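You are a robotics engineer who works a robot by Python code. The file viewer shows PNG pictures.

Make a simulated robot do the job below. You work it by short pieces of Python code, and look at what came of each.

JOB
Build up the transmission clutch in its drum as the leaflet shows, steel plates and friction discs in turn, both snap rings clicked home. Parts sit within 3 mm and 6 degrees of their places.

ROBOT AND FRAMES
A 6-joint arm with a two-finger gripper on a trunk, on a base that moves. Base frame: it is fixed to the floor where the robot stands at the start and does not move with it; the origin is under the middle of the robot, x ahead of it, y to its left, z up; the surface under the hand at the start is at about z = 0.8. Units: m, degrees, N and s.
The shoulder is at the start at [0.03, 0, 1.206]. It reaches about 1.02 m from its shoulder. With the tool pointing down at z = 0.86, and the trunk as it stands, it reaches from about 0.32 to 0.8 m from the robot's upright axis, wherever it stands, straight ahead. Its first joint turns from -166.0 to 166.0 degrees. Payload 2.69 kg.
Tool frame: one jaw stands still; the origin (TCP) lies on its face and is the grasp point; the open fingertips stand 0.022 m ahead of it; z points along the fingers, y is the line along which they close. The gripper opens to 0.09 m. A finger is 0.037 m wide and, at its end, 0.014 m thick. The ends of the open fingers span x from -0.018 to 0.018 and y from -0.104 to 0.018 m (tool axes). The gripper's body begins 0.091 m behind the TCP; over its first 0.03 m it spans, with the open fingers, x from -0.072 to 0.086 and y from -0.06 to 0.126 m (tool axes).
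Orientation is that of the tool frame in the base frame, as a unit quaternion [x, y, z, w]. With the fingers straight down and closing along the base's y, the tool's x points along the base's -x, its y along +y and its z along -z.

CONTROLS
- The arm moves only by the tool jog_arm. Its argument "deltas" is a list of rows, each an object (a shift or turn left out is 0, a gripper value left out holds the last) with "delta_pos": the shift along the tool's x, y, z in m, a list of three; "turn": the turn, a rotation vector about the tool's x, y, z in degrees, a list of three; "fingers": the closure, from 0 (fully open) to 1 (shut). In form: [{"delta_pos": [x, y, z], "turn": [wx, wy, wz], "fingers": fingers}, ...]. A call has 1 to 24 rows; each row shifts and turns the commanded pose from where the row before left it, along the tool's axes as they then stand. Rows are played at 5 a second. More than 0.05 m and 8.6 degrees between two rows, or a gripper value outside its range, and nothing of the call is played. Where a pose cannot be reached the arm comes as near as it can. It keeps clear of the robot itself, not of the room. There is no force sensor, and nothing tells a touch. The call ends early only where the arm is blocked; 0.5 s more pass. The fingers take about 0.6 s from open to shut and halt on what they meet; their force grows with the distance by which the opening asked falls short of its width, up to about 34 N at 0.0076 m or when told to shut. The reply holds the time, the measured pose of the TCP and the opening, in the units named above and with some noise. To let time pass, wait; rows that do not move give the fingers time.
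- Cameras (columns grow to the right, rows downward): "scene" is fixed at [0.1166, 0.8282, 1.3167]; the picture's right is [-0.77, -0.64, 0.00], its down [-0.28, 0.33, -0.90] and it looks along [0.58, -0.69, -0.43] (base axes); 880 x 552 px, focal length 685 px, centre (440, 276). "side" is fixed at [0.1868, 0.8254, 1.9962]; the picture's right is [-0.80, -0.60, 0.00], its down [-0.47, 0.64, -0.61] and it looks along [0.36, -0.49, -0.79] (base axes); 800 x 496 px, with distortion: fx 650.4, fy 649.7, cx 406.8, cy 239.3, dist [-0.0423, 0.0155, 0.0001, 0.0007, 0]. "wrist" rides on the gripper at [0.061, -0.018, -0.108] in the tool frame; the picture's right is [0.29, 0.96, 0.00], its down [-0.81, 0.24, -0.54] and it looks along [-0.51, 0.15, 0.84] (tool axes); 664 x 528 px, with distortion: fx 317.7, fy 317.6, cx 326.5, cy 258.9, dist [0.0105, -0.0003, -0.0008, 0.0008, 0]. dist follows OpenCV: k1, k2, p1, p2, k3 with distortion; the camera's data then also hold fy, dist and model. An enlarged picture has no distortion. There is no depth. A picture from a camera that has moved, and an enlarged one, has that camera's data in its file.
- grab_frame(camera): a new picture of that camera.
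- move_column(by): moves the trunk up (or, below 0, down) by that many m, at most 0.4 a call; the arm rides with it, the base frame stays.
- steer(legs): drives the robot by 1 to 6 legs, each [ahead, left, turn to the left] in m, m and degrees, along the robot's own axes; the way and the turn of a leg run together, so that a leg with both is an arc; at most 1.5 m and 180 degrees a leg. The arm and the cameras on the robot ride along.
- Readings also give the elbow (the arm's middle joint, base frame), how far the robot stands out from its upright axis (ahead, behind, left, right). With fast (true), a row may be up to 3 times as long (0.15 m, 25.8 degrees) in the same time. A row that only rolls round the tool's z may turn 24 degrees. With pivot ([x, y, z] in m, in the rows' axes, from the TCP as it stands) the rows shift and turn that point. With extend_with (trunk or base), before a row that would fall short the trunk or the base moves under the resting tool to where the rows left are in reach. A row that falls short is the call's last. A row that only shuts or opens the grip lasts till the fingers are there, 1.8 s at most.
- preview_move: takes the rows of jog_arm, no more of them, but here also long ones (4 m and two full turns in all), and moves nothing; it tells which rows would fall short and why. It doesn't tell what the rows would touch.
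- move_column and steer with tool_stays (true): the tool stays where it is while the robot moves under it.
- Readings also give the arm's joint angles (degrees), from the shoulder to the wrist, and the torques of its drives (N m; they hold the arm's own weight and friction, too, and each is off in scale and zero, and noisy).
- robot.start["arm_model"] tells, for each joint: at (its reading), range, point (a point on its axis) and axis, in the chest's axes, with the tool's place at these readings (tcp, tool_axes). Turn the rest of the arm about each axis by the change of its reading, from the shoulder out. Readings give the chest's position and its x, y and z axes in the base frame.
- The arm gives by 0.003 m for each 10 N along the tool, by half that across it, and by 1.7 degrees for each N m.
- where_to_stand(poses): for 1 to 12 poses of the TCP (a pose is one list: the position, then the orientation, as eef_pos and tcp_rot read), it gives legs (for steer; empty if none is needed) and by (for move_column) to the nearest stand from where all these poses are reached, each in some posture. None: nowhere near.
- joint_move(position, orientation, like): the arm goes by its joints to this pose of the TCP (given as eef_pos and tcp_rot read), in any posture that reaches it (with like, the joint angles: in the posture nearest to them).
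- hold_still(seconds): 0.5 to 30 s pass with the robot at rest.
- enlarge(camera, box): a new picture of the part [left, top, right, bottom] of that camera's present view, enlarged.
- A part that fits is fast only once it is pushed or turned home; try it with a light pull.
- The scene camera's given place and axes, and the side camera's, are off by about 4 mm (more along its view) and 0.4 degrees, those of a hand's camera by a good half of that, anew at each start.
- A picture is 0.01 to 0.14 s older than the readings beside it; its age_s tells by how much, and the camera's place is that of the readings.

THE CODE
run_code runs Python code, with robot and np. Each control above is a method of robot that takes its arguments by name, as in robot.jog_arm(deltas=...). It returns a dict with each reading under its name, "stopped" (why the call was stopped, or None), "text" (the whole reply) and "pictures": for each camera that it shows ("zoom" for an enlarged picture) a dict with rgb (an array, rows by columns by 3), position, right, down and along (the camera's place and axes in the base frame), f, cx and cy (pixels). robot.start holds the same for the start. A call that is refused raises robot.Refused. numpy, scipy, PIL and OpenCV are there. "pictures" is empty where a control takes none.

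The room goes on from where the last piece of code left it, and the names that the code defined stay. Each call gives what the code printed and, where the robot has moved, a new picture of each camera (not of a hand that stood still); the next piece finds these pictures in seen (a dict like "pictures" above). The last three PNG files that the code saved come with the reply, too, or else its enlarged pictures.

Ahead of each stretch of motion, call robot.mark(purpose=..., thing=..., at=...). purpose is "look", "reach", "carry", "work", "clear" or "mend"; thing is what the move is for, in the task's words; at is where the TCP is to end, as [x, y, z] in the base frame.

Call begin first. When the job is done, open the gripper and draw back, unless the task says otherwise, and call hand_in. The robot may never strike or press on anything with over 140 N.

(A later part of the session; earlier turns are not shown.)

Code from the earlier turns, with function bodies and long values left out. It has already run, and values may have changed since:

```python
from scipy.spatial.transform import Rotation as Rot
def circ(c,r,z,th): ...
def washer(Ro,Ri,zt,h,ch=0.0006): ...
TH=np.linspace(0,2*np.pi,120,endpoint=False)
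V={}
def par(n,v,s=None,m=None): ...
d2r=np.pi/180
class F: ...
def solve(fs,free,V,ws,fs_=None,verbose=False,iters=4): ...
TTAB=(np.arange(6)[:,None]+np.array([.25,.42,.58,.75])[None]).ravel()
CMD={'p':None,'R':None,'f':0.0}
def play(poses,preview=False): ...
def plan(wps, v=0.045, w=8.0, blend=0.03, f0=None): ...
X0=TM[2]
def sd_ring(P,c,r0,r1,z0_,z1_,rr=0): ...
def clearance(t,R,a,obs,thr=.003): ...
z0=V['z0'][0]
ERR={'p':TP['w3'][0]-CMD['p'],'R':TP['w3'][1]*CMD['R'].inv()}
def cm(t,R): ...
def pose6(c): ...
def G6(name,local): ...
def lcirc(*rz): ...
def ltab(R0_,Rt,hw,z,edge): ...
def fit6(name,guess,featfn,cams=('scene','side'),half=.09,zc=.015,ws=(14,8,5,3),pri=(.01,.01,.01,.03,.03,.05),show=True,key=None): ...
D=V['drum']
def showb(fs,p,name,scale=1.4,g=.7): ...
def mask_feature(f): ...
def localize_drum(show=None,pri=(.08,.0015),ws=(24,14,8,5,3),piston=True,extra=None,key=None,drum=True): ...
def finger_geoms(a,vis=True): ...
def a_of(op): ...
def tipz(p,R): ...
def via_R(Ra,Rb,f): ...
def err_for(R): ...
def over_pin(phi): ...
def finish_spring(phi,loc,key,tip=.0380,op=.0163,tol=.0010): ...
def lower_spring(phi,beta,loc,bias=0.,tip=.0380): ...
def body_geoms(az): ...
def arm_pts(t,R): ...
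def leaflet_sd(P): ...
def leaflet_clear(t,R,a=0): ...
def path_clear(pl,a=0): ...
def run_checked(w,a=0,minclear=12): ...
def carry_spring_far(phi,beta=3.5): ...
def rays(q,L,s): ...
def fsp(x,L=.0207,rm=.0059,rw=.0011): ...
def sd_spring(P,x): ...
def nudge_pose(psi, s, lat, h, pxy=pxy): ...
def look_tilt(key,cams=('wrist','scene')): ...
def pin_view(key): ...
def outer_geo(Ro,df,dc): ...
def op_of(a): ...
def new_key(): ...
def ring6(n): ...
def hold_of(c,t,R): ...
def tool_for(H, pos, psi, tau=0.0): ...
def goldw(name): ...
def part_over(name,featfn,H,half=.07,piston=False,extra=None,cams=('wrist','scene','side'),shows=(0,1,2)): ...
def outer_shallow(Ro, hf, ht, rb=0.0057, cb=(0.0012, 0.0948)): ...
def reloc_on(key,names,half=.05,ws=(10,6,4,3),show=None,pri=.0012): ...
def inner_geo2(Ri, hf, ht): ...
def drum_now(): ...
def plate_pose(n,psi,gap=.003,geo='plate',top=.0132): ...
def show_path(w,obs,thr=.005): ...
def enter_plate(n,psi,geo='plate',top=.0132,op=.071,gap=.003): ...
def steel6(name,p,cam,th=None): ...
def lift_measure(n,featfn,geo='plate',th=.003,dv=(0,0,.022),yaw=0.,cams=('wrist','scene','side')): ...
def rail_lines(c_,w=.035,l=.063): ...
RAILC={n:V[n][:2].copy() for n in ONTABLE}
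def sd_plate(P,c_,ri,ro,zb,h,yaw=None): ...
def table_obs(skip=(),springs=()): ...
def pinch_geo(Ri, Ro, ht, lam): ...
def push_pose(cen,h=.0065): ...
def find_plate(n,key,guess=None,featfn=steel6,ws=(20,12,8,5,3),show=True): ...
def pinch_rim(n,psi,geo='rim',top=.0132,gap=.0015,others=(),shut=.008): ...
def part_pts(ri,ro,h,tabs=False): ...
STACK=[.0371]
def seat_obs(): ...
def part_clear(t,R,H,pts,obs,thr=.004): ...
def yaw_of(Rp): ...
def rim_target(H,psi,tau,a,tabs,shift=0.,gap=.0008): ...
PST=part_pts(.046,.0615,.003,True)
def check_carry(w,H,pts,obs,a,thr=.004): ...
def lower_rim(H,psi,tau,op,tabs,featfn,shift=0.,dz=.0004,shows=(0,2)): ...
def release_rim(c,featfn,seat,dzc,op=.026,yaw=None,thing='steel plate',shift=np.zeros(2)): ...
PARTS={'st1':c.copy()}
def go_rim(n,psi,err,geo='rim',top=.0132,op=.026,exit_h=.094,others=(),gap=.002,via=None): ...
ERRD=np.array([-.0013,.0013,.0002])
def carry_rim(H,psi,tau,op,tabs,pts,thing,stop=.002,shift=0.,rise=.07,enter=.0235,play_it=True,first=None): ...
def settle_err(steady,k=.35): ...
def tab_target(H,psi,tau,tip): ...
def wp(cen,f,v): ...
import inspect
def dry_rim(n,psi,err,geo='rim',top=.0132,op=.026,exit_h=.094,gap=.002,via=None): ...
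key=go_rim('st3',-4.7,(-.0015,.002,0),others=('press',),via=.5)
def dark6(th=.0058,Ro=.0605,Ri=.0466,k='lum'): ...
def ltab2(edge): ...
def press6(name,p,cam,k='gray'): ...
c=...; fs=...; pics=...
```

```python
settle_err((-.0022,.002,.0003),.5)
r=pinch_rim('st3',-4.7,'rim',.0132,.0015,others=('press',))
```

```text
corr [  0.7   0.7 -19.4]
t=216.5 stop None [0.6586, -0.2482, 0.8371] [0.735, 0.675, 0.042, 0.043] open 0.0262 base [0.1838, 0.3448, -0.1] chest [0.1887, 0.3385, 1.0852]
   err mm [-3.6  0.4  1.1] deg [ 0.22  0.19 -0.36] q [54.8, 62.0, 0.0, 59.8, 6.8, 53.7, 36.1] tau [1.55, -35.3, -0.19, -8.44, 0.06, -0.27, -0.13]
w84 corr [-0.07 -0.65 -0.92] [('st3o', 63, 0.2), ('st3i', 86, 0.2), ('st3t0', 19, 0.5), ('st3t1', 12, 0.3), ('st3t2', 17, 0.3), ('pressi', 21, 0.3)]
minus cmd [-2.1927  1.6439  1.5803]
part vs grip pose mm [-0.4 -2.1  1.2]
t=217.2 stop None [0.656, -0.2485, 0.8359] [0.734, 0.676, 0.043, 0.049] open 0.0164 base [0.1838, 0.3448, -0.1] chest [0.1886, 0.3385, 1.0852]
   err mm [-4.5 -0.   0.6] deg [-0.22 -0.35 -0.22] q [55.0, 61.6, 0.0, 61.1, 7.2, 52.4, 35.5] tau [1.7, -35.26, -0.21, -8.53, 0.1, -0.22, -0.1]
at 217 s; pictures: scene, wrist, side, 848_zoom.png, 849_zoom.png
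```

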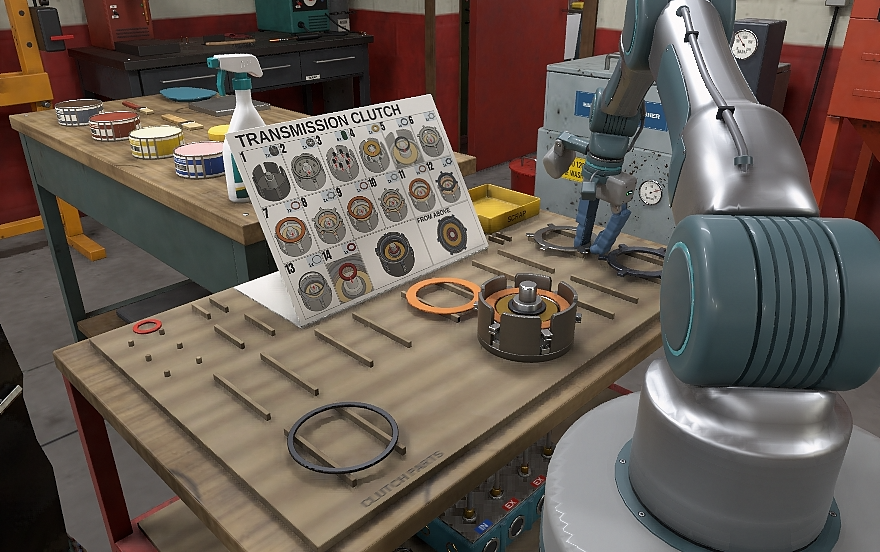

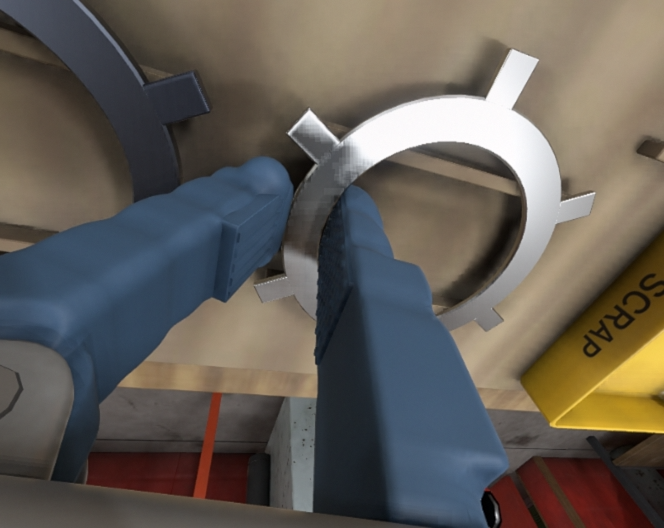

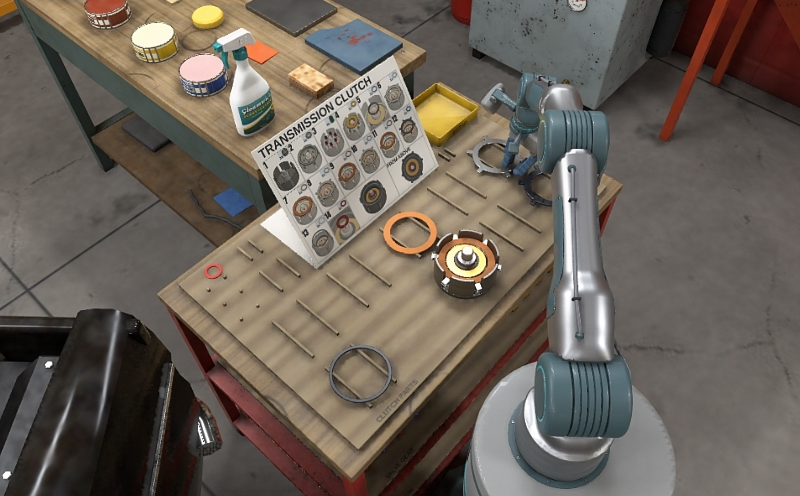

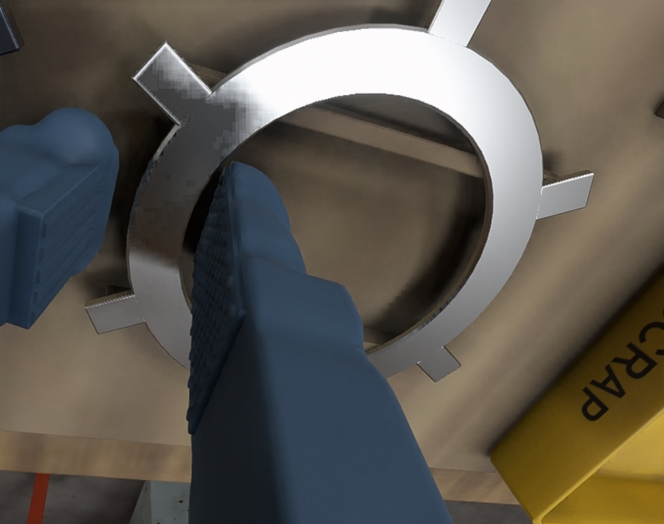

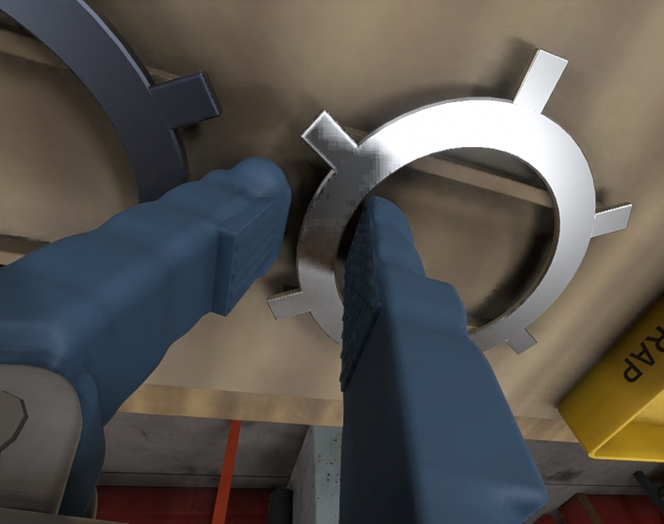

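```python
HP6,c=lift_measure('st3',steel6,'rim',th=.003,dv=(0,.004,.022),yaw=V['st3'][2])
for tau in (7,8,9,10,11):
    tf,Rf,ps=rim_target(HP6,-4.7,tau,a_of(.0164),True)
    W=tf+Rf.apply(HP6['p']+HP6['R'].apply(PST)); print(tau,'psi %.1f'%ps,'low %.1f high %.1f'%((W[:,2].min()-z0)*1000,(W[:,2].max()-z0)*1000),'centre h %.1f'%(((tf+Rf.apply(HP6['p']))[2]-z0)*1000),part_clear(tf,Rf,HP6,PST,seat_obs(),.005),clearance(tf,Rf,a_of(.0164),seat_obs(),.005),clearance(tf,Rf,a_of(.026),seat_obs(),.005))
```

```text
t=218.4 stop None [0.6576, -0.2443, 0.8575] [0.735, 0.676, 0.041, 0.044] open 0.0164 base [0.1838, 0.3449, -0.1] chest [0.1888, 0.3384, 1.0852]
   err mm [-2.9  0.2  0.2] deg [ 0.05  0.21 -0.29] q [54.7, 59.5, 0.0, 61.6, 6.6, 54.4, 36.3] tau [2.06, -35.53, -0.07, -9.26, 0.1, -0.21, -0.11]
w85 corr [-0.01  0.   -0.01] [ 0.01 -1.12 -0.43] [('presso', 11, 2.8), ('pressi', 34, 0.2)]
minus cmd [-2.9309  0.9677  1.0837]
hp6 pos [ 0.7039 -0.2471  0.8462] h 31.7 tilt/yaw [-0.04  0.47 25.92] sig [0.17 0.1  0.23] [('o', 57, 0.2), ('i', 66, 0.2), ('t0', 18, 0.4), ('t1', 12, 1.1), ('t2', 17, 1.1), ('o', 34, 1.2), ('i', 32, 1.8), ('t0', 3, 0.1), ('t1', 12, 0.2), ('t2', 12, 0.9), ('o', 67, 0.9), ('i', 65, 0.3), ('t0', 14, 0.7), ('t1', 12, 0.8), ('t2', 12, 0.6)]
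in tool [ 0.3 44.6 17.8] open 0.0164
7 psi -5.4 low 57.9 high 77.7 centre h 66.3 {'wall': 1.1} {'ttip-wall': 1.5, 'tcap-wall': 0.8} {'tpad-wall': 4.9, 'ttip-wall': 2.7, 'tcap-wall': 4.5}
8 psi -5.4 low 55.5 high 77.7 centre h 65.1 {'wall': 1.0} {'ttip-wall': 1.4, 'tcap-wall': 0.8} {'tpad-wall': 4.9, 'ttip-wall': 2.7, 'tcap-wall': 4.4}
9 psi -5.4 low 53.1 high 77.7 centre h 63.9 {'wall': 1.0, 'stack': 4.1} {'tpad-wall': 5.0, 'ttip-wall': 1.4, 'tcap-wall': 0.8} {'tpad-wall': 4.9, 'ttip-wall': 2.6, 'tcap-wall': 4.3}
10 psi -5.4 low 50.7 high 77.6 centre h 62.7 {'wall': 1.0, 'stack': 1.8} {'tpad-wall': 5.0, 'ttip-wall': 1.3, 'tcap-wall': 0.8} {'tpad-wall': 4.9, 'ttip-wall': 2.5, 'tcap-wall': 4.2}
11 psi -5.4 low 48.3 high 77.6 centre h 61.5 {'wall': 0.9, 'stack': -0.4} {'tpad-wall': 4.9, 'ttip-wall': 1.3, 'tcap-wall': 0.8} {'tpad-wall': 4.8, 'ttip-wall': 2.4, 'tcap-wall': 4.1}
at 218 s; pictures: scene, wrist, side, z1.png, z2.png
```

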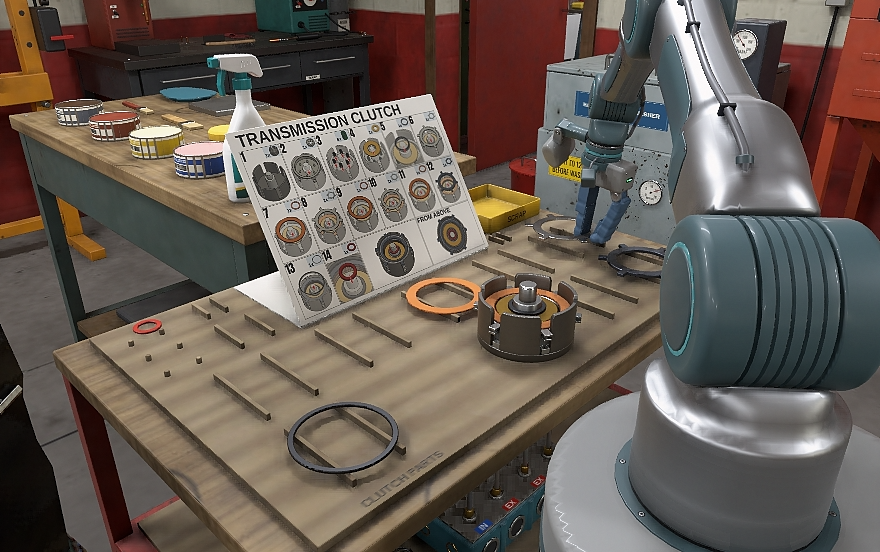

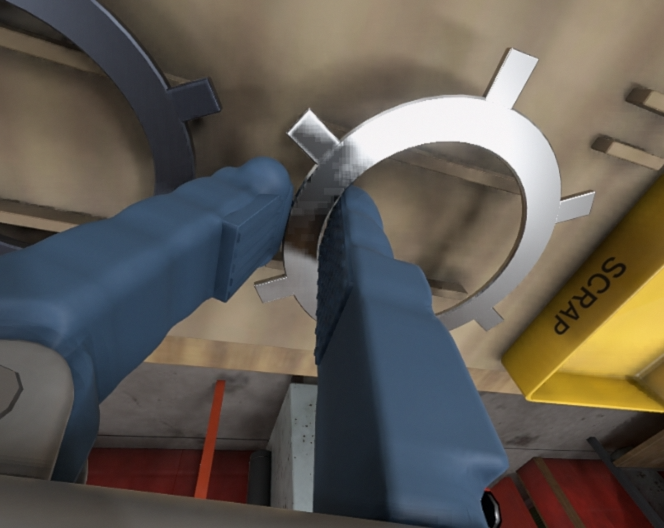

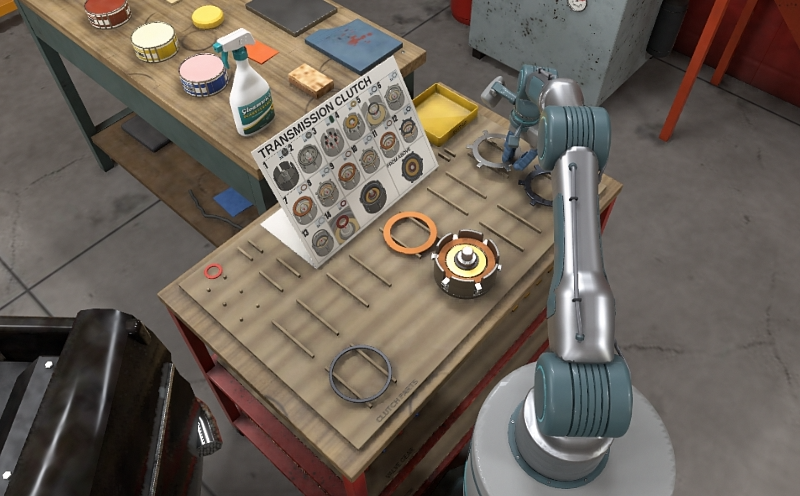

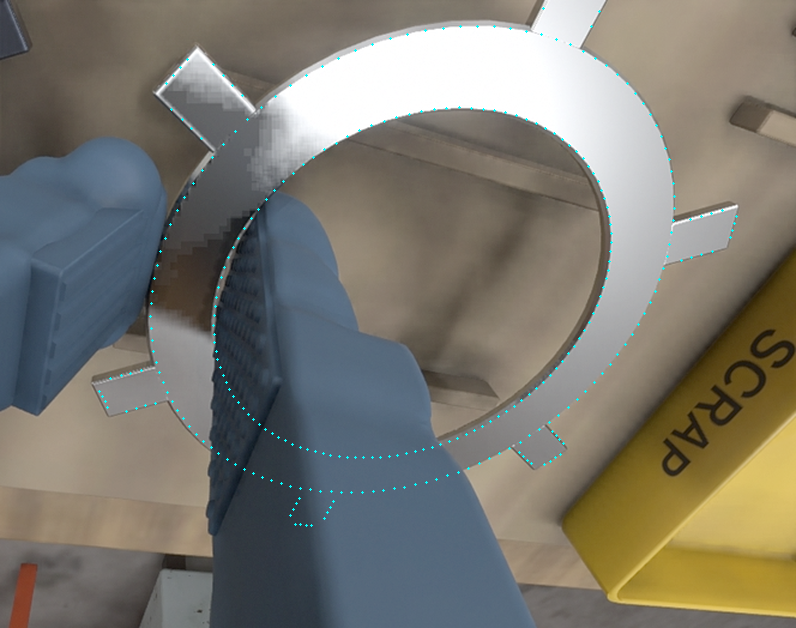

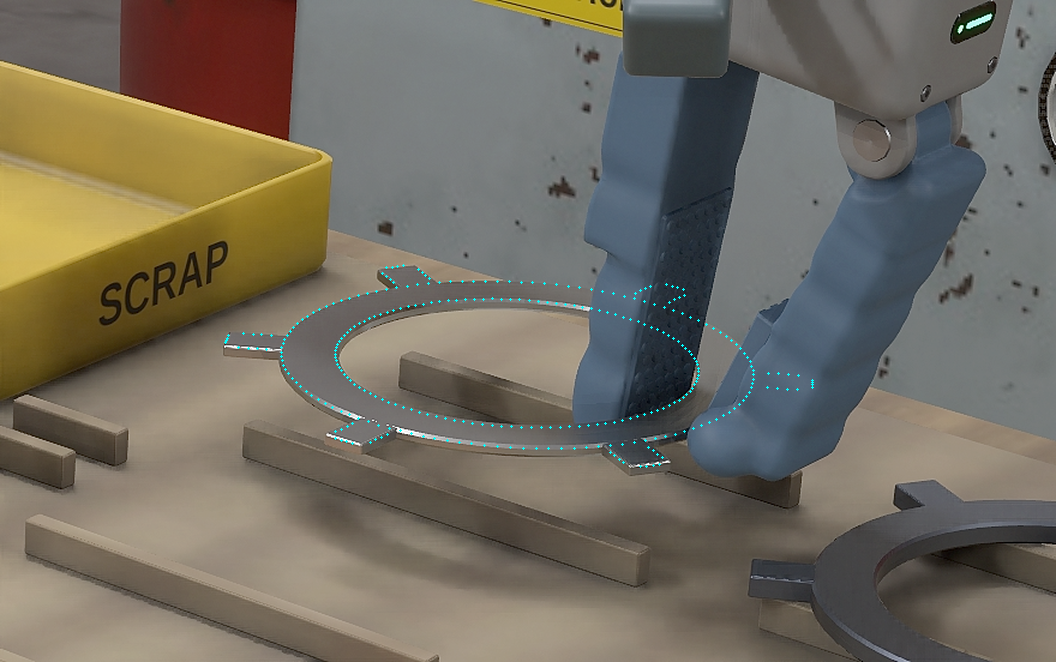

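```python
w=carry_rim(HP6,-4.7,9.5,.0164,True,PST,'steel plate',stop=.0235,enter=.0235,play_it=False)
pl=plan(w); print(len(pl))
bad=[part_clear(p_+ERR['p'],R_,HP6,PST,{**seat_obs(),**table_obs()},.002) for p_,R_,_ in pl]; print(bad)
if not any(bad[:-2]):
    r=run_checked(w,-13)
    key,t,R,c,g=part_over('hp6',steel6,HP6,half=.095)
    print('yaw vs slots',(((c[5]-D[2]+np.pi/6)%(np.pi/3))-np.pi/6)/d2r)
```

```text
part-leaflet 70 [(358, 41), (338, 58), (301, 66), (263, 73), (225, 80), (187, 88), (150, 97), (112, 104), (74, 105), (36, 106), (11, 101), (1, 92), (0, 87)]
13
[{}, {}, {}, {}, {}, {}, {}, {}, {}, {}, {}, {}, {}]
leaflet ((132, 'gray'), 0.707)
13 rows: every row is in reach
t=221.6 stop None [0.5252, 0.0937, 0.9204] [0.739, 0.673, -0.012, -0.015] open 0.0164 base [0.1838, 0.3448, -0.1] chest [0.1891, 0.3413, 1.086]
   err mm [-3.1  0.5 -0.1] deg [-0.1   0.16 -0.19] q [38.1, 19.1, 0.0, 128.9, -1.6, 33.6, 58.4] tau [2.19, -18.82, 0.05, -5.88, -0.1, -0.09, -0.1]
w86 corr [ 0.01  0.02 -0.  ] [-0.49  0.98  0.77] [('fr2o', 58, 0.2), ('fr2i', 73, 0.4), ('rimo', 39, 0.7), ('rimi', 21, 0.3), ('hub', 16, 2.0)]
   tool [0.526  0.0937 0.9203] minus cmd mm [-2.4  0.4 -0.2] deg [-0.03 -0.02 -0.13]
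hp6 pos [0.5692 0.0901 0.9015] h 87.0 tilt/yaw [ 1.17 10.12 25.26] sig [0.12 0.12 0.21] [('o', 34, 0.4), ('i', 72, 1.1), ('t0', 13, 0.5), ('t1', 8, 0.6), ('t2', 16, 0.2), ('o', 15, 0.7), ('i', 25, 0.8), ('t0', 6, 1.1), ('t1', 8, 2.7), ('t2', 5, 3.2), ('o', 75, 0.4), ('i', 63, 0.3), ('t0', 16, 0.1), ('t1', 16, 0.8), ('t2', 17, 0.5)]
   in tool [ 0.4 44.  17.2] off drum [-1.56 -0.55] | by hold [-1.03 -0.72] h 86.4
yaw vs slots -0.03885053199571912
at 222 s; pictures: scene, wrist, side, z1.png, z2.png, z3.png
```

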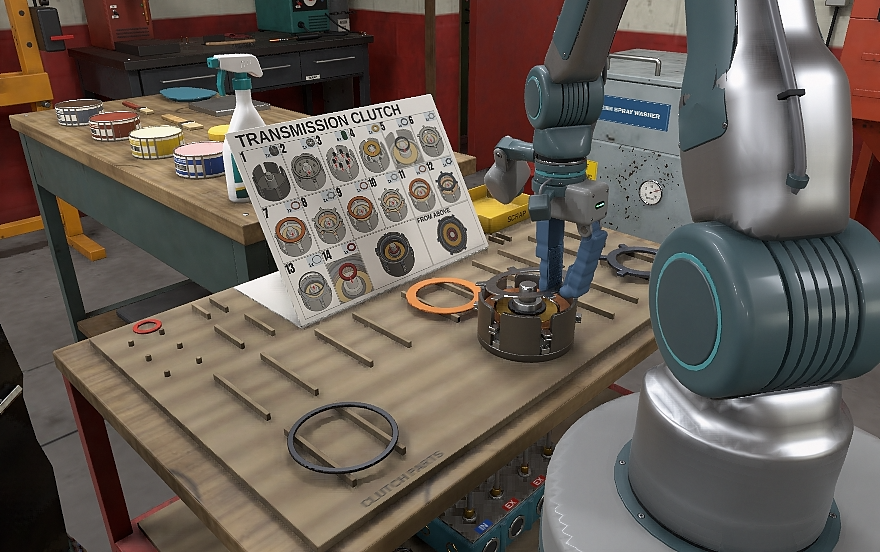

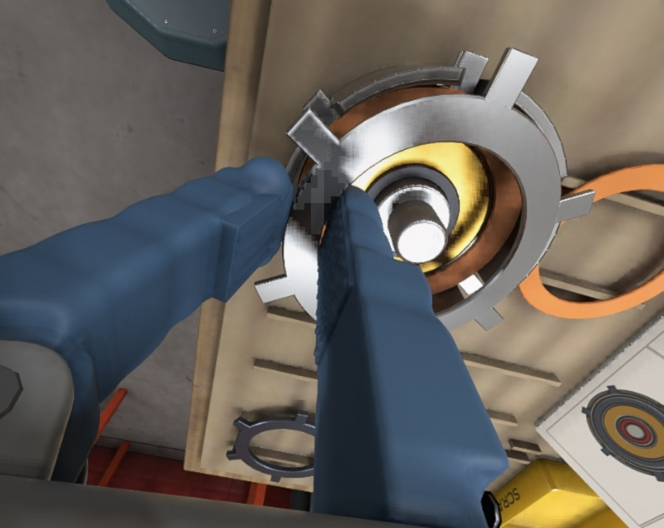

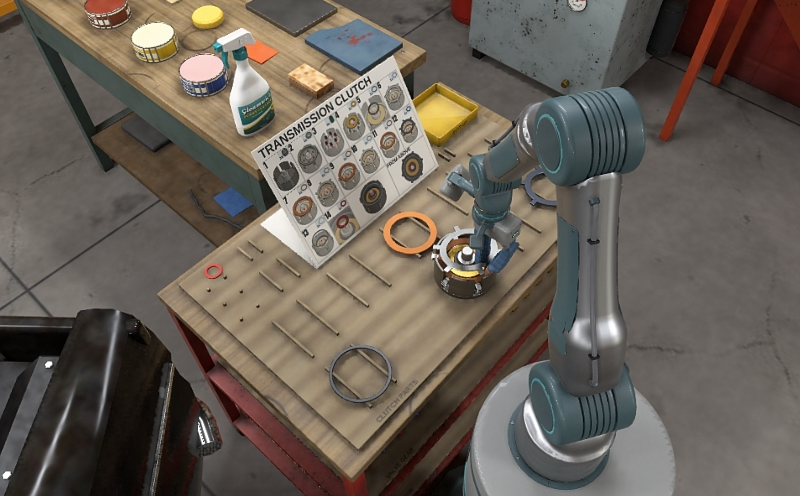

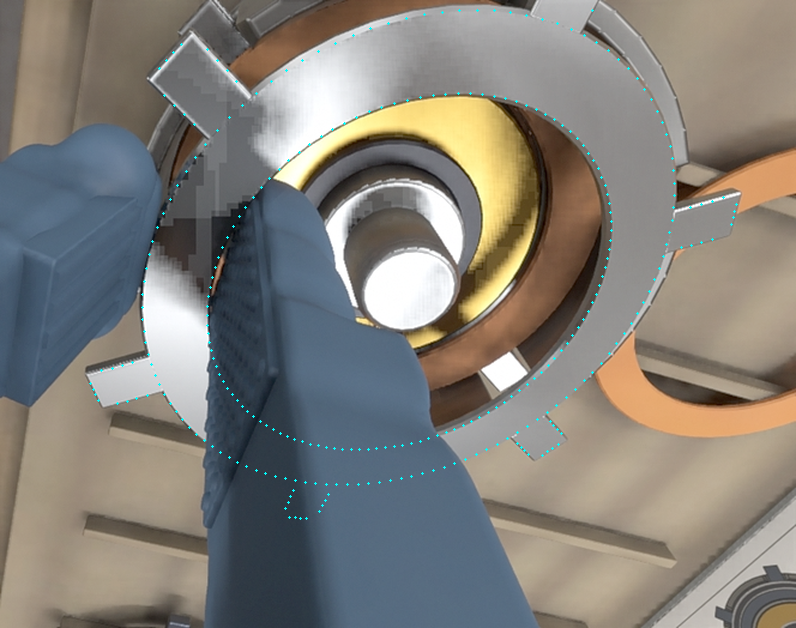

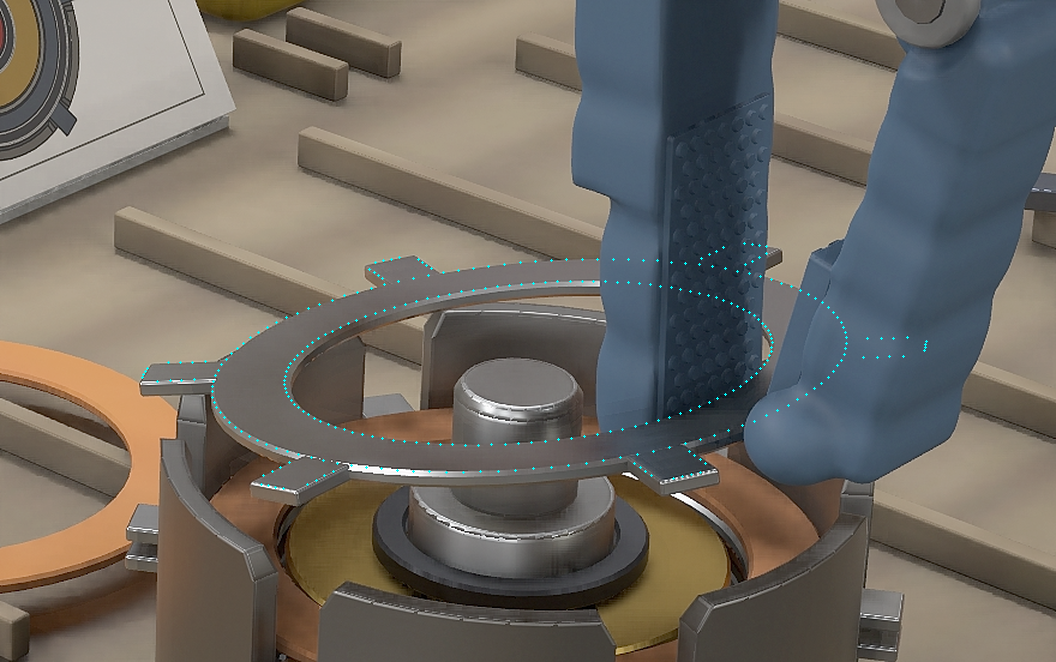

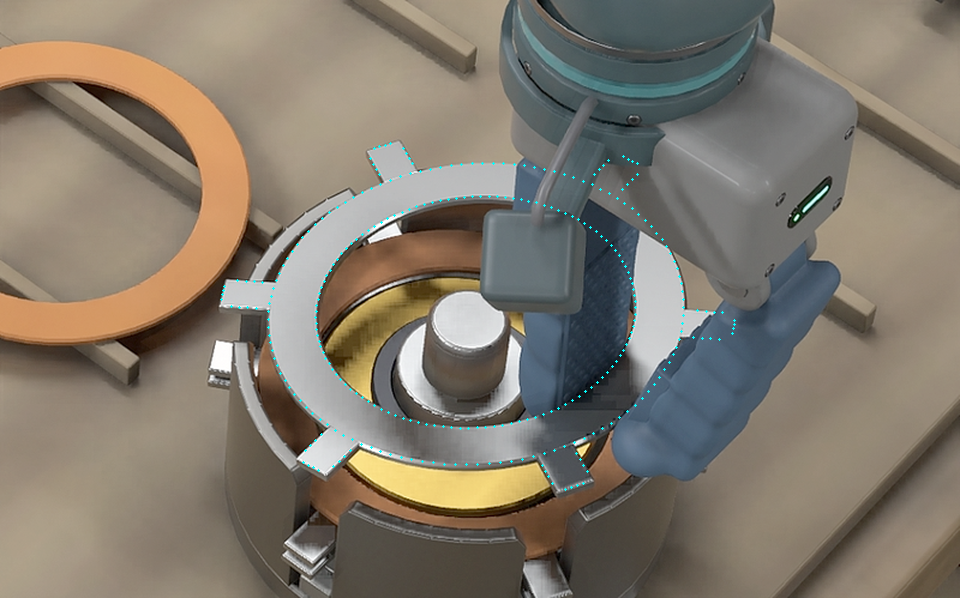

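```python
H2=hold_of(c,t,R); HP6={'p':.35*HP6['p']+.65*H2['p'],'R':via_R(HP6['R'],H2['R'],.65)}
settle_err(ERRD,.35)
key,t,R,c=lower_rim(HP6,-4.7,9.7,.0164,True,steel6)
W=pose6(c)[0]+pose6(c)[1].apply(PST); print('low',(W[:,2].min()-z0)*1000,part_clear(t,R,hold_of(c,t,R),PST,seat_obs(),.005))
```

```text
corr [  0.6   0.1 -22.8]
t=222.9 stop None [0.5269, 0.0954, 0.8968] [0.739, 0.673, -0.011, -0.012] open 0.0164 base [0.1838, 0.3449, -0.1] chest [0.1893, 0.3411, 1.0859]
   err mm [-2.   2.  -0.8] deg [-0.05  0.05 -0.19] q [37.9, 21.9, 0.0, 129.7, -2.0, 29.8, 59.1] tau [2.53, -19.41, -0.02, -5.56, -0.07, -0.16, -0.15]
w87 corr [ 0.01  0.01 -0.02] [-1.19  0.12  0.28] [('fr2o', 47, 0.2), ('fr2i', 61, 0.6), ('rimo', 44, 0.6), ('rimi', 44, 0.2), ('hub', 15, 2.3)]
   tool [0.5274 0.0944 0.8979] minus cmd mm [-1.5  1.   0.2] deg [-0.08 -0.01 -0.2 ]
hp6 pos [0.5709 0.0907 0.8794] h 64.9 tilt/yaw [ 0.88  9.66 25.24] sig [0.1  0.1  0.15] [('o', 54, 0.2), ('i', 62, 0.2), ('t0', 16, 0.3), ('t1', 10, 0.0), ('t2', 12, 0.4), ('o', 34, 0.2), ('i', 31, 0.2), ('t0', 8, 0.4), ('t1', 8, 2.3), ('t2', 8, 1.8), ('o', 73, 0.2), ('i', 63, 0.0), ('t0', 16, 0.3), ('t1', 16, 0.8), ('t2', 16, 0.5)]
   in tool [ 0.5 44.2 17.1] off drum [0.1  0.03] | by hold [ 0.12 -0.07] h 64.6
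yaw vs slots -0.06488859416995879 fingers {'ttip-wall': 2.0, 'tcap-wall': 1.3}
low 53.271639292417404 {'wall': 0.8, 'stack': 4.3}
at 223 s; pictures: scene, wrist, side, z1.png, z3.png
```

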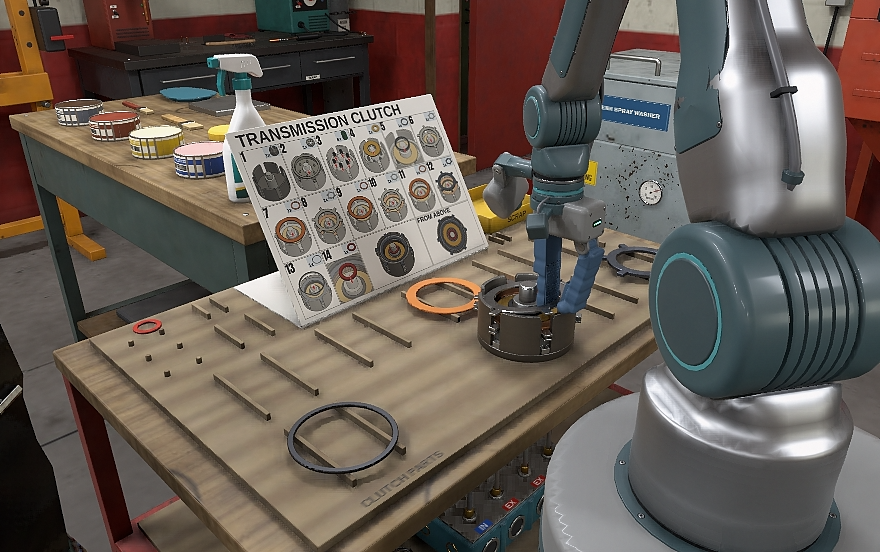

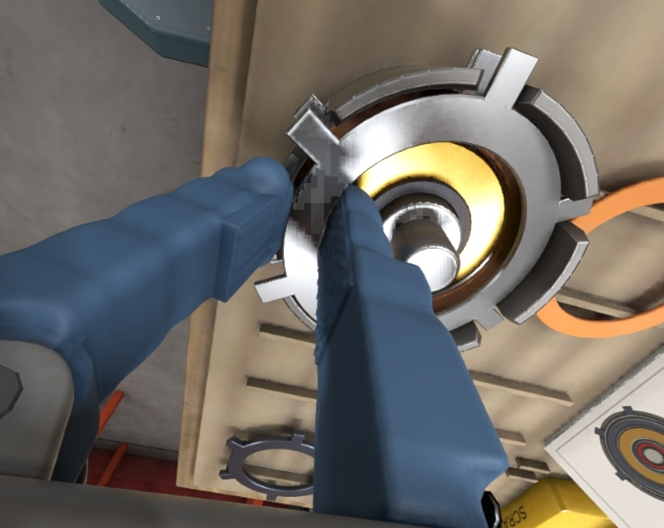

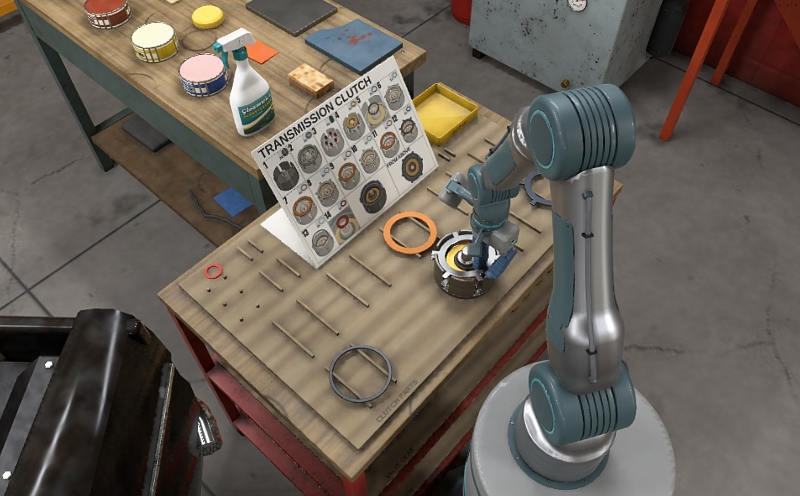

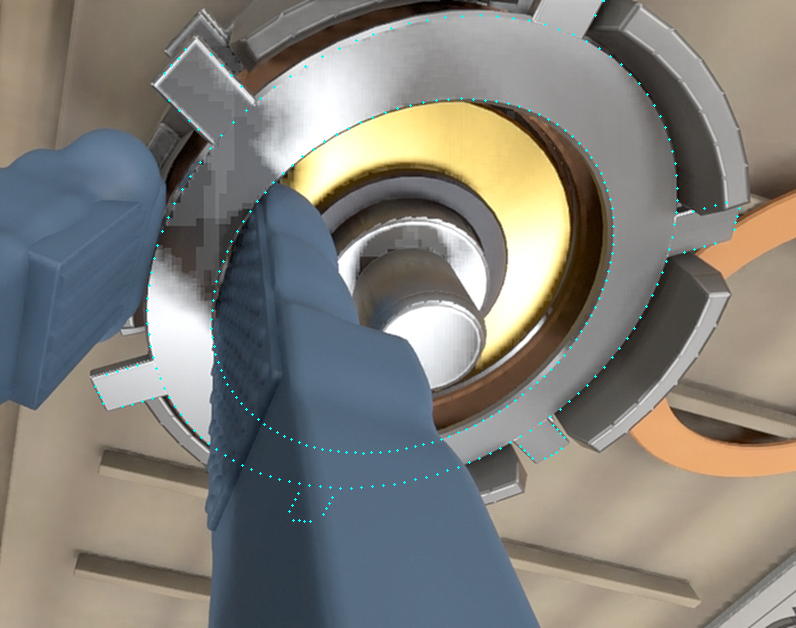

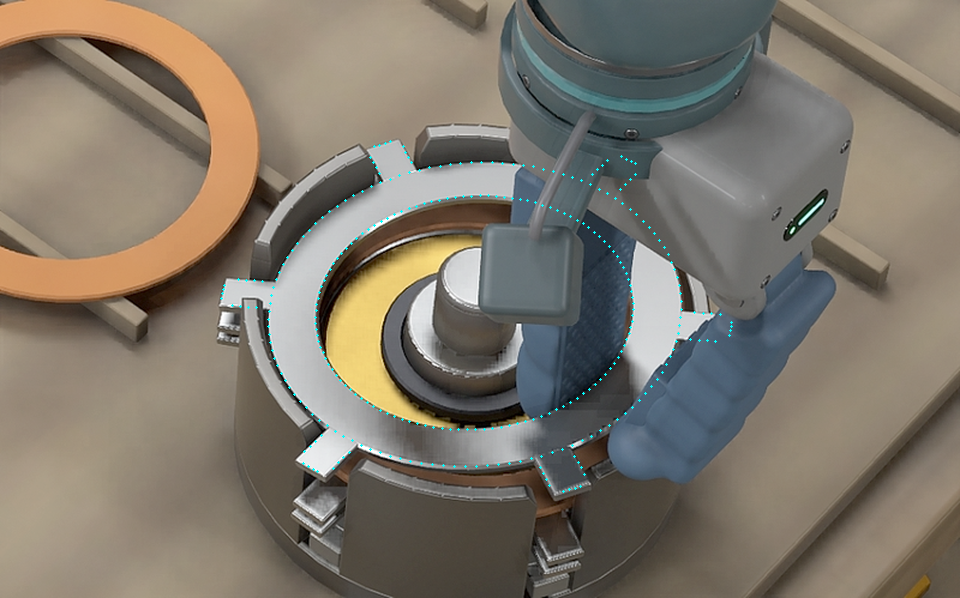

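```python
c=release_rim(c,steel6,.0502,0,thing='steel plate',shift=c[:2]-D[:2])
print((c[2]-z0)*1000, c[3:]/d2r)
```

```text
t=223.6 stop None [0.527, 0.0952, 0.8967] [0.739, 0.673, -0.011, -0.013] open 0.025 base [0.1838, 0.3448, -0.1] chest [0.1892, 0.3412, 1.086]
   err mm [-1.9  1.8 -0.9] deg [ 0.03  0.13 -0.19] q [37.9, 22.0, 0.0, 129.6, -2.0, 29.9, 59.1] tau [1.96, -18.91, 0.01, -5.22, -0.09, -0.09, -0.12]
w88 corr [ 0.01  0.   -0.02] [-1.28  0.18  0.36] [('fr2o', 47, 0.3), ('fr2i', 62, 0.6), ('rimo', 49, 0.6), ('rimi', 54, 0.2), ('hub', 13, 2.1)]
   tool [0.5275 0.0941 0.8977] minus cmd mm [-1.5  0.8  0.1] deg [-0.04  0.03 -0.2 ]
hp6 pos [0.5702 0.0905 0.8645] h 50.0 tilt/yaw [-0.03  0.06 25.18] sig [0.09 0.09 0.15] [('o', 68, 0.2), ('i', 77, 0.0), ('t0', 12, 0.2), ('t1', 15, 0.3), ('t2', 13, 0.3), ('o', 27, 0.3), ('i', 47, 0.2), ('t0', 10, 1.2), ('t1', 8, 1.6), ('t2', 12, 0.6), ('o', 52, 0.2), ('i', 96, 0.2), ('t0', 16, 0.2), ('t1', 16, 0.8), ('t2', 14, 0.2)]
off [-0.6011 -0.2085]
50.035718146782536 [-0.0283  0.0622 25.1791]
at 224 s; pictures: scene, wrist, side, z1.png, z2.png, z3.png
```

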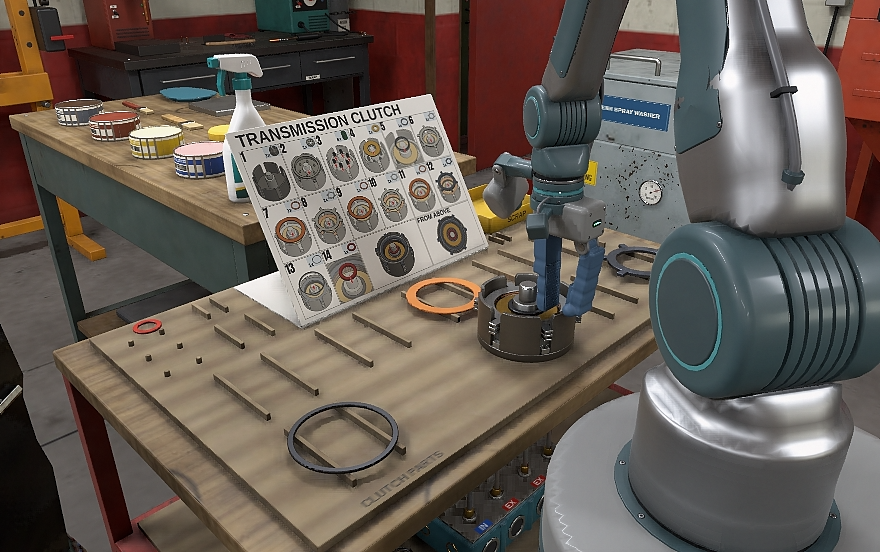

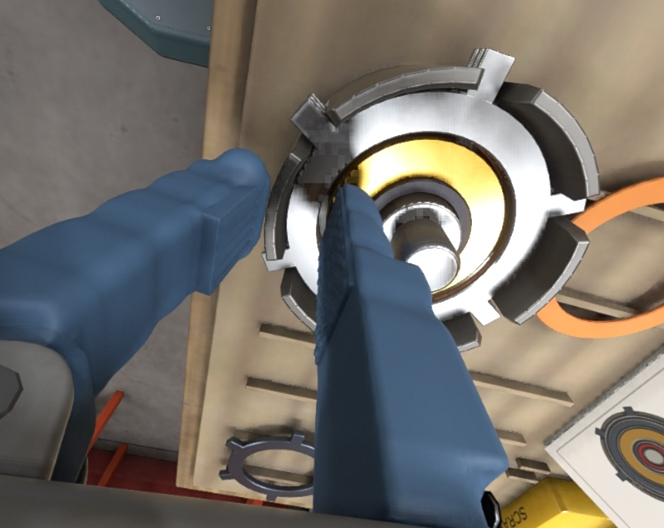

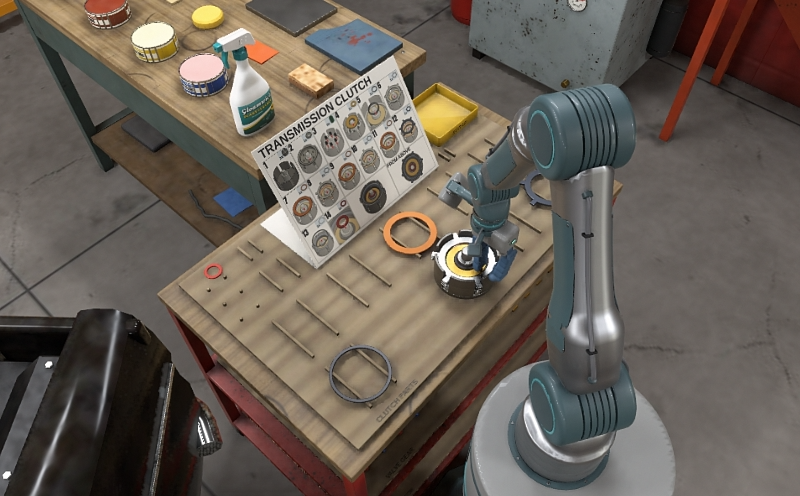

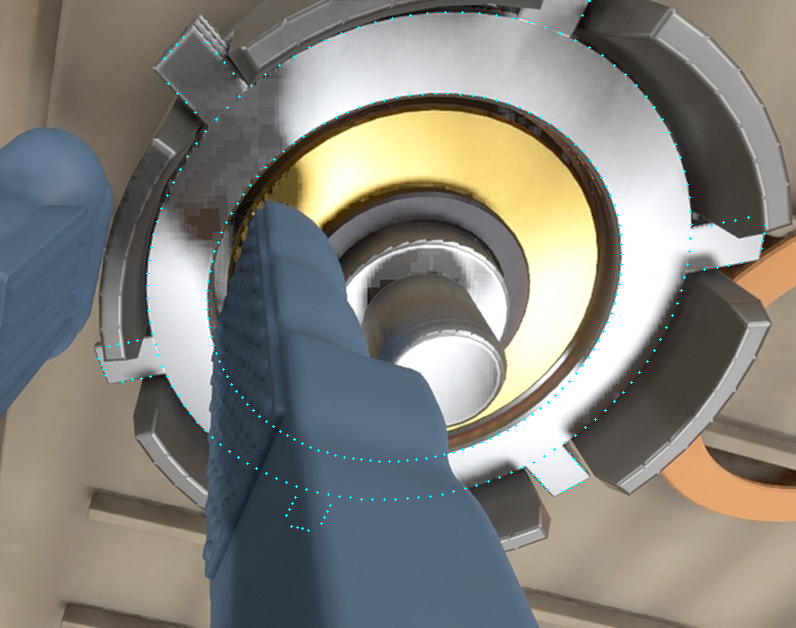

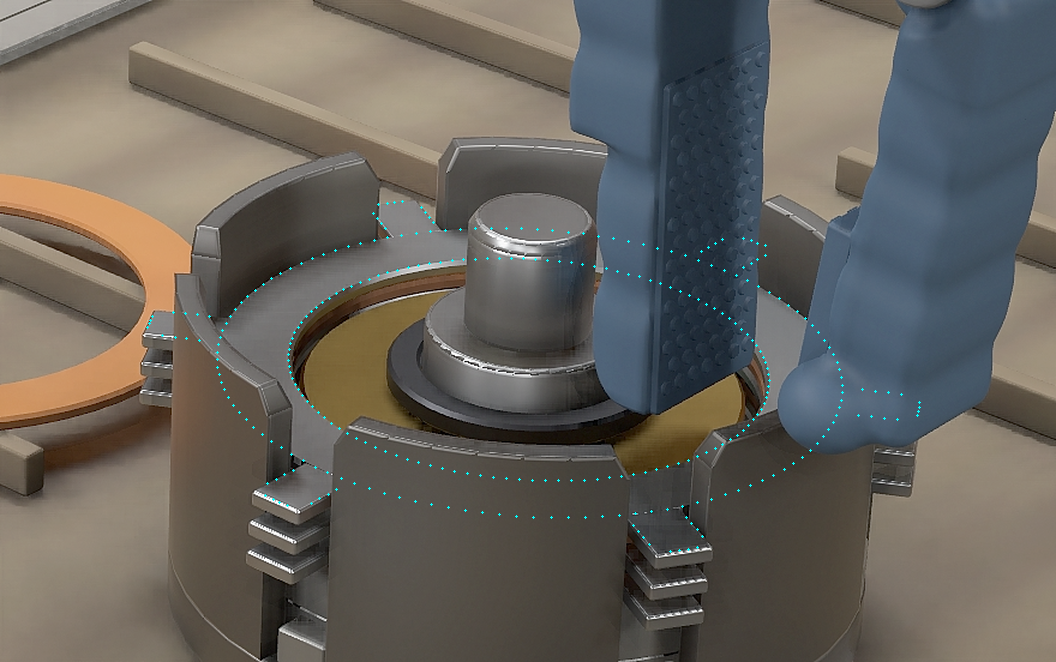

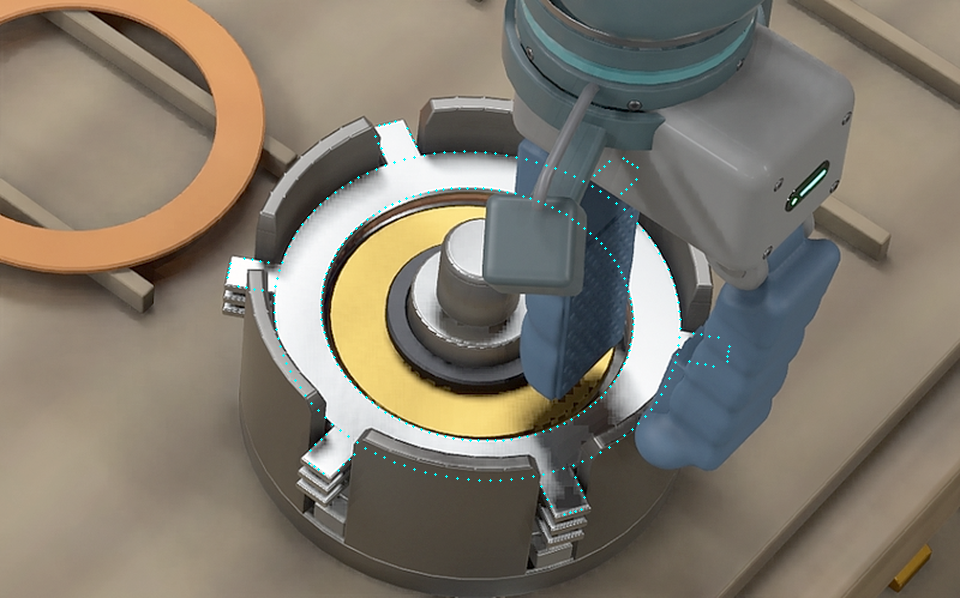

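```python
STACK.append(.0532); PARTS['st3']=c.copy()
psi=-94.7; ey=np.array([np.cos(psi*d2r),np.sin(psi*d2r),0])
tg,Rg=plate_pose('fr2',psi,0,'rimf',.0137)
print('tip h at grip',tipz(tg,Rg)*1000, 'lowest',(tg+Rg.apply([X0,.0014,.0203]))[2]*1000-z0*1000)
lam=7*d2r
def fr2_pose(s,h):
    # disc pushed by s (mm) toward the thumb, pad's lowest edge at h (mm)
    h0=((tg+Rg.apply([X0,.0014,.0203]))[2]-z0); dz=h/1000-h0
    return tg-ey*(s/1000+dz*np.tan(lam))+[0,0,dz]
obs={**seat_obs(),**table_obs(skip=('fr2',))}
for s,h in [(-2,20),(-2,11.2),(0,11.2),(4,11.2),(7,10),(9,8),(11,5),(12,3.5),(13,2.2),(14,2.2)]:
    p_=fr2_pose(s,h); d=sd_ring(p_+Rg.apply(finger_geoms(-7)['fpad'][0]),V['fr2'][:2]-ey[:2]*max(s,0)/1000,.0457,.0617,z0+.0102,z0+.0137).min()
    print(s,h,'pad-disc %.1f'%(d*1000),clearance(p_,Rg,a_of(.026),obs,.005))
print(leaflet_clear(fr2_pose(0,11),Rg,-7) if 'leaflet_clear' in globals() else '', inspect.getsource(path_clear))
print(RAILC['fr2'],V['fr2'])
```

```text
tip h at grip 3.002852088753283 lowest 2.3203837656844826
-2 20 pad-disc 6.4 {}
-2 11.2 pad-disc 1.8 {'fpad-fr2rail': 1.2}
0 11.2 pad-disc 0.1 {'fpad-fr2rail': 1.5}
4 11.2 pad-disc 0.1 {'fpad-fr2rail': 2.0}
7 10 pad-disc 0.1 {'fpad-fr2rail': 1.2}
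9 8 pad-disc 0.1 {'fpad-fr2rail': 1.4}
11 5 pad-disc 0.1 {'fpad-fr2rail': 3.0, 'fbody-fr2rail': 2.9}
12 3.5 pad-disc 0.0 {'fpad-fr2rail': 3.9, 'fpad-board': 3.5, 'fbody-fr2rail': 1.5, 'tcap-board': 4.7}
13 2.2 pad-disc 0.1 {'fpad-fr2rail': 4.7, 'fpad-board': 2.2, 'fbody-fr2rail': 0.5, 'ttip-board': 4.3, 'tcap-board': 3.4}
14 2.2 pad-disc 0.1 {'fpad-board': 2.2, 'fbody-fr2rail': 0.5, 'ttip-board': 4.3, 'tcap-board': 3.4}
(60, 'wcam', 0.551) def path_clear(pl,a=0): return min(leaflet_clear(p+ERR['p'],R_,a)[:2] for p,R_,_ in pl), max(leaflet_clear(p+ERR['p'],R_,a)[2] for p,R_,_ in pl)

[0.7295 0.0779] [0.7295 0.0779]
at 224 s; pictures: none, as the robot has not moved
```

```python
Ra=CMD['R']; p0=CMD['p'].copy(); ERR['p']=np.array([-.0013,.0012,.0002]); ERR['R']=Rot.from_rotvec(np.array([-.1,.1,-.2])*d2r)
ph,Rh=cm(fr2_pose(-2.5,21),Rg); up=.094-tipz(p0,Ra); dv=(ph-p0)*[1,1,0]
w=[(p0+[0,0,up],via_R(Ra,Rh,.06),None,.028),(p0+dv*.72+[0,0,up],via_R(Ra,Rh,.68),None),(ph+[0,0,.022],via_R(Ra,Rh,.93),None,.04),(ph,Rh,None,.016)]
show_path(w,{**seat_obs(),**table_obs()},.008); pl=plan(w); print(path_clear(pl,-7)); out=play(pl,True)
okk=all(not clearance(p_+ERR['p'],R_,a_of(.026),{**seat_obs(),**table_obs()},.005) for p_,R_,_ in pl); print(okk)
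if okk:
    robot.mark(purpose='reach',thing='friction disc',at=[float(v) for v in fr2_pose(16,2.3)])
    r=run_checked(w,-7)
    key,t,R=localize_drum(piston=False); print('vs hover',((t-fr2_pose(-2.5,21))*1000).round(1))
    c=find_plate('fr2',key,featfn=ring6('fr2'),ws=(10,6,4,3))
```

```text
21.5 26.0 {'fpad-fr2': 7.9}
[75, 93, 94, 94, 94, 94, 95, 95, 93, 78, 61, 44, 29, 21]
((65, 'wcam'), 0.551)
14 rows: every row is in reach
True
leaflet ((65, 'wcam'), 0.551)
14 rows: every row is in reach
t=226.9 stop None [0.732, 0.1195, 0.8546] [0.998, -0.038, -0.001, 0.058] open 0.025 base [0.1838, 0.3449, -0.1] chest [0.1905, 0.3408, 1.0856]
   err mm [-1.8 -1.1 -0.7] deg [ 0.24 -0.07  0.15] q [20.5, 40.4, 0.0, 102.6, -11.1, 35.3, 172.7] tau [2.1, -26.75, -0.15, -6.21, -0.19, -0.11, -0.12]
w89 corr [ 0.   -0.   -0.02] [-0.75  1.08  0.4 ] [('fr2o', 96, 0.2), ('fr2i', 86, 0.6), ('rimo', 12, 2.1), ('rimi', 12, 1.2)]
   tool [0.7322 0.121  0.8556] minus cmd mm [-1.5  0.4  0.3] deg [ 0.13 -0.02 -0.02]
vs hover [-0.2 -0.8  0.1]
hp6 pos [0.7295 0.0778 0.8245] h 10.0 tilt/yaw [0.01 0.01 0.03] sig [0.09 0.12 0.12] [('fr2o', 96, 0.2), ('fr2i', 86, 0.5), ('fr2o', 66, 0.5), ('fr2i', 90, 0.7), ('fr2o', 71, 0.5), ('fr2i', 103, 0.5)]
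at 227 s; pictures: scene, wrist, side, z1.png, z2.png
```

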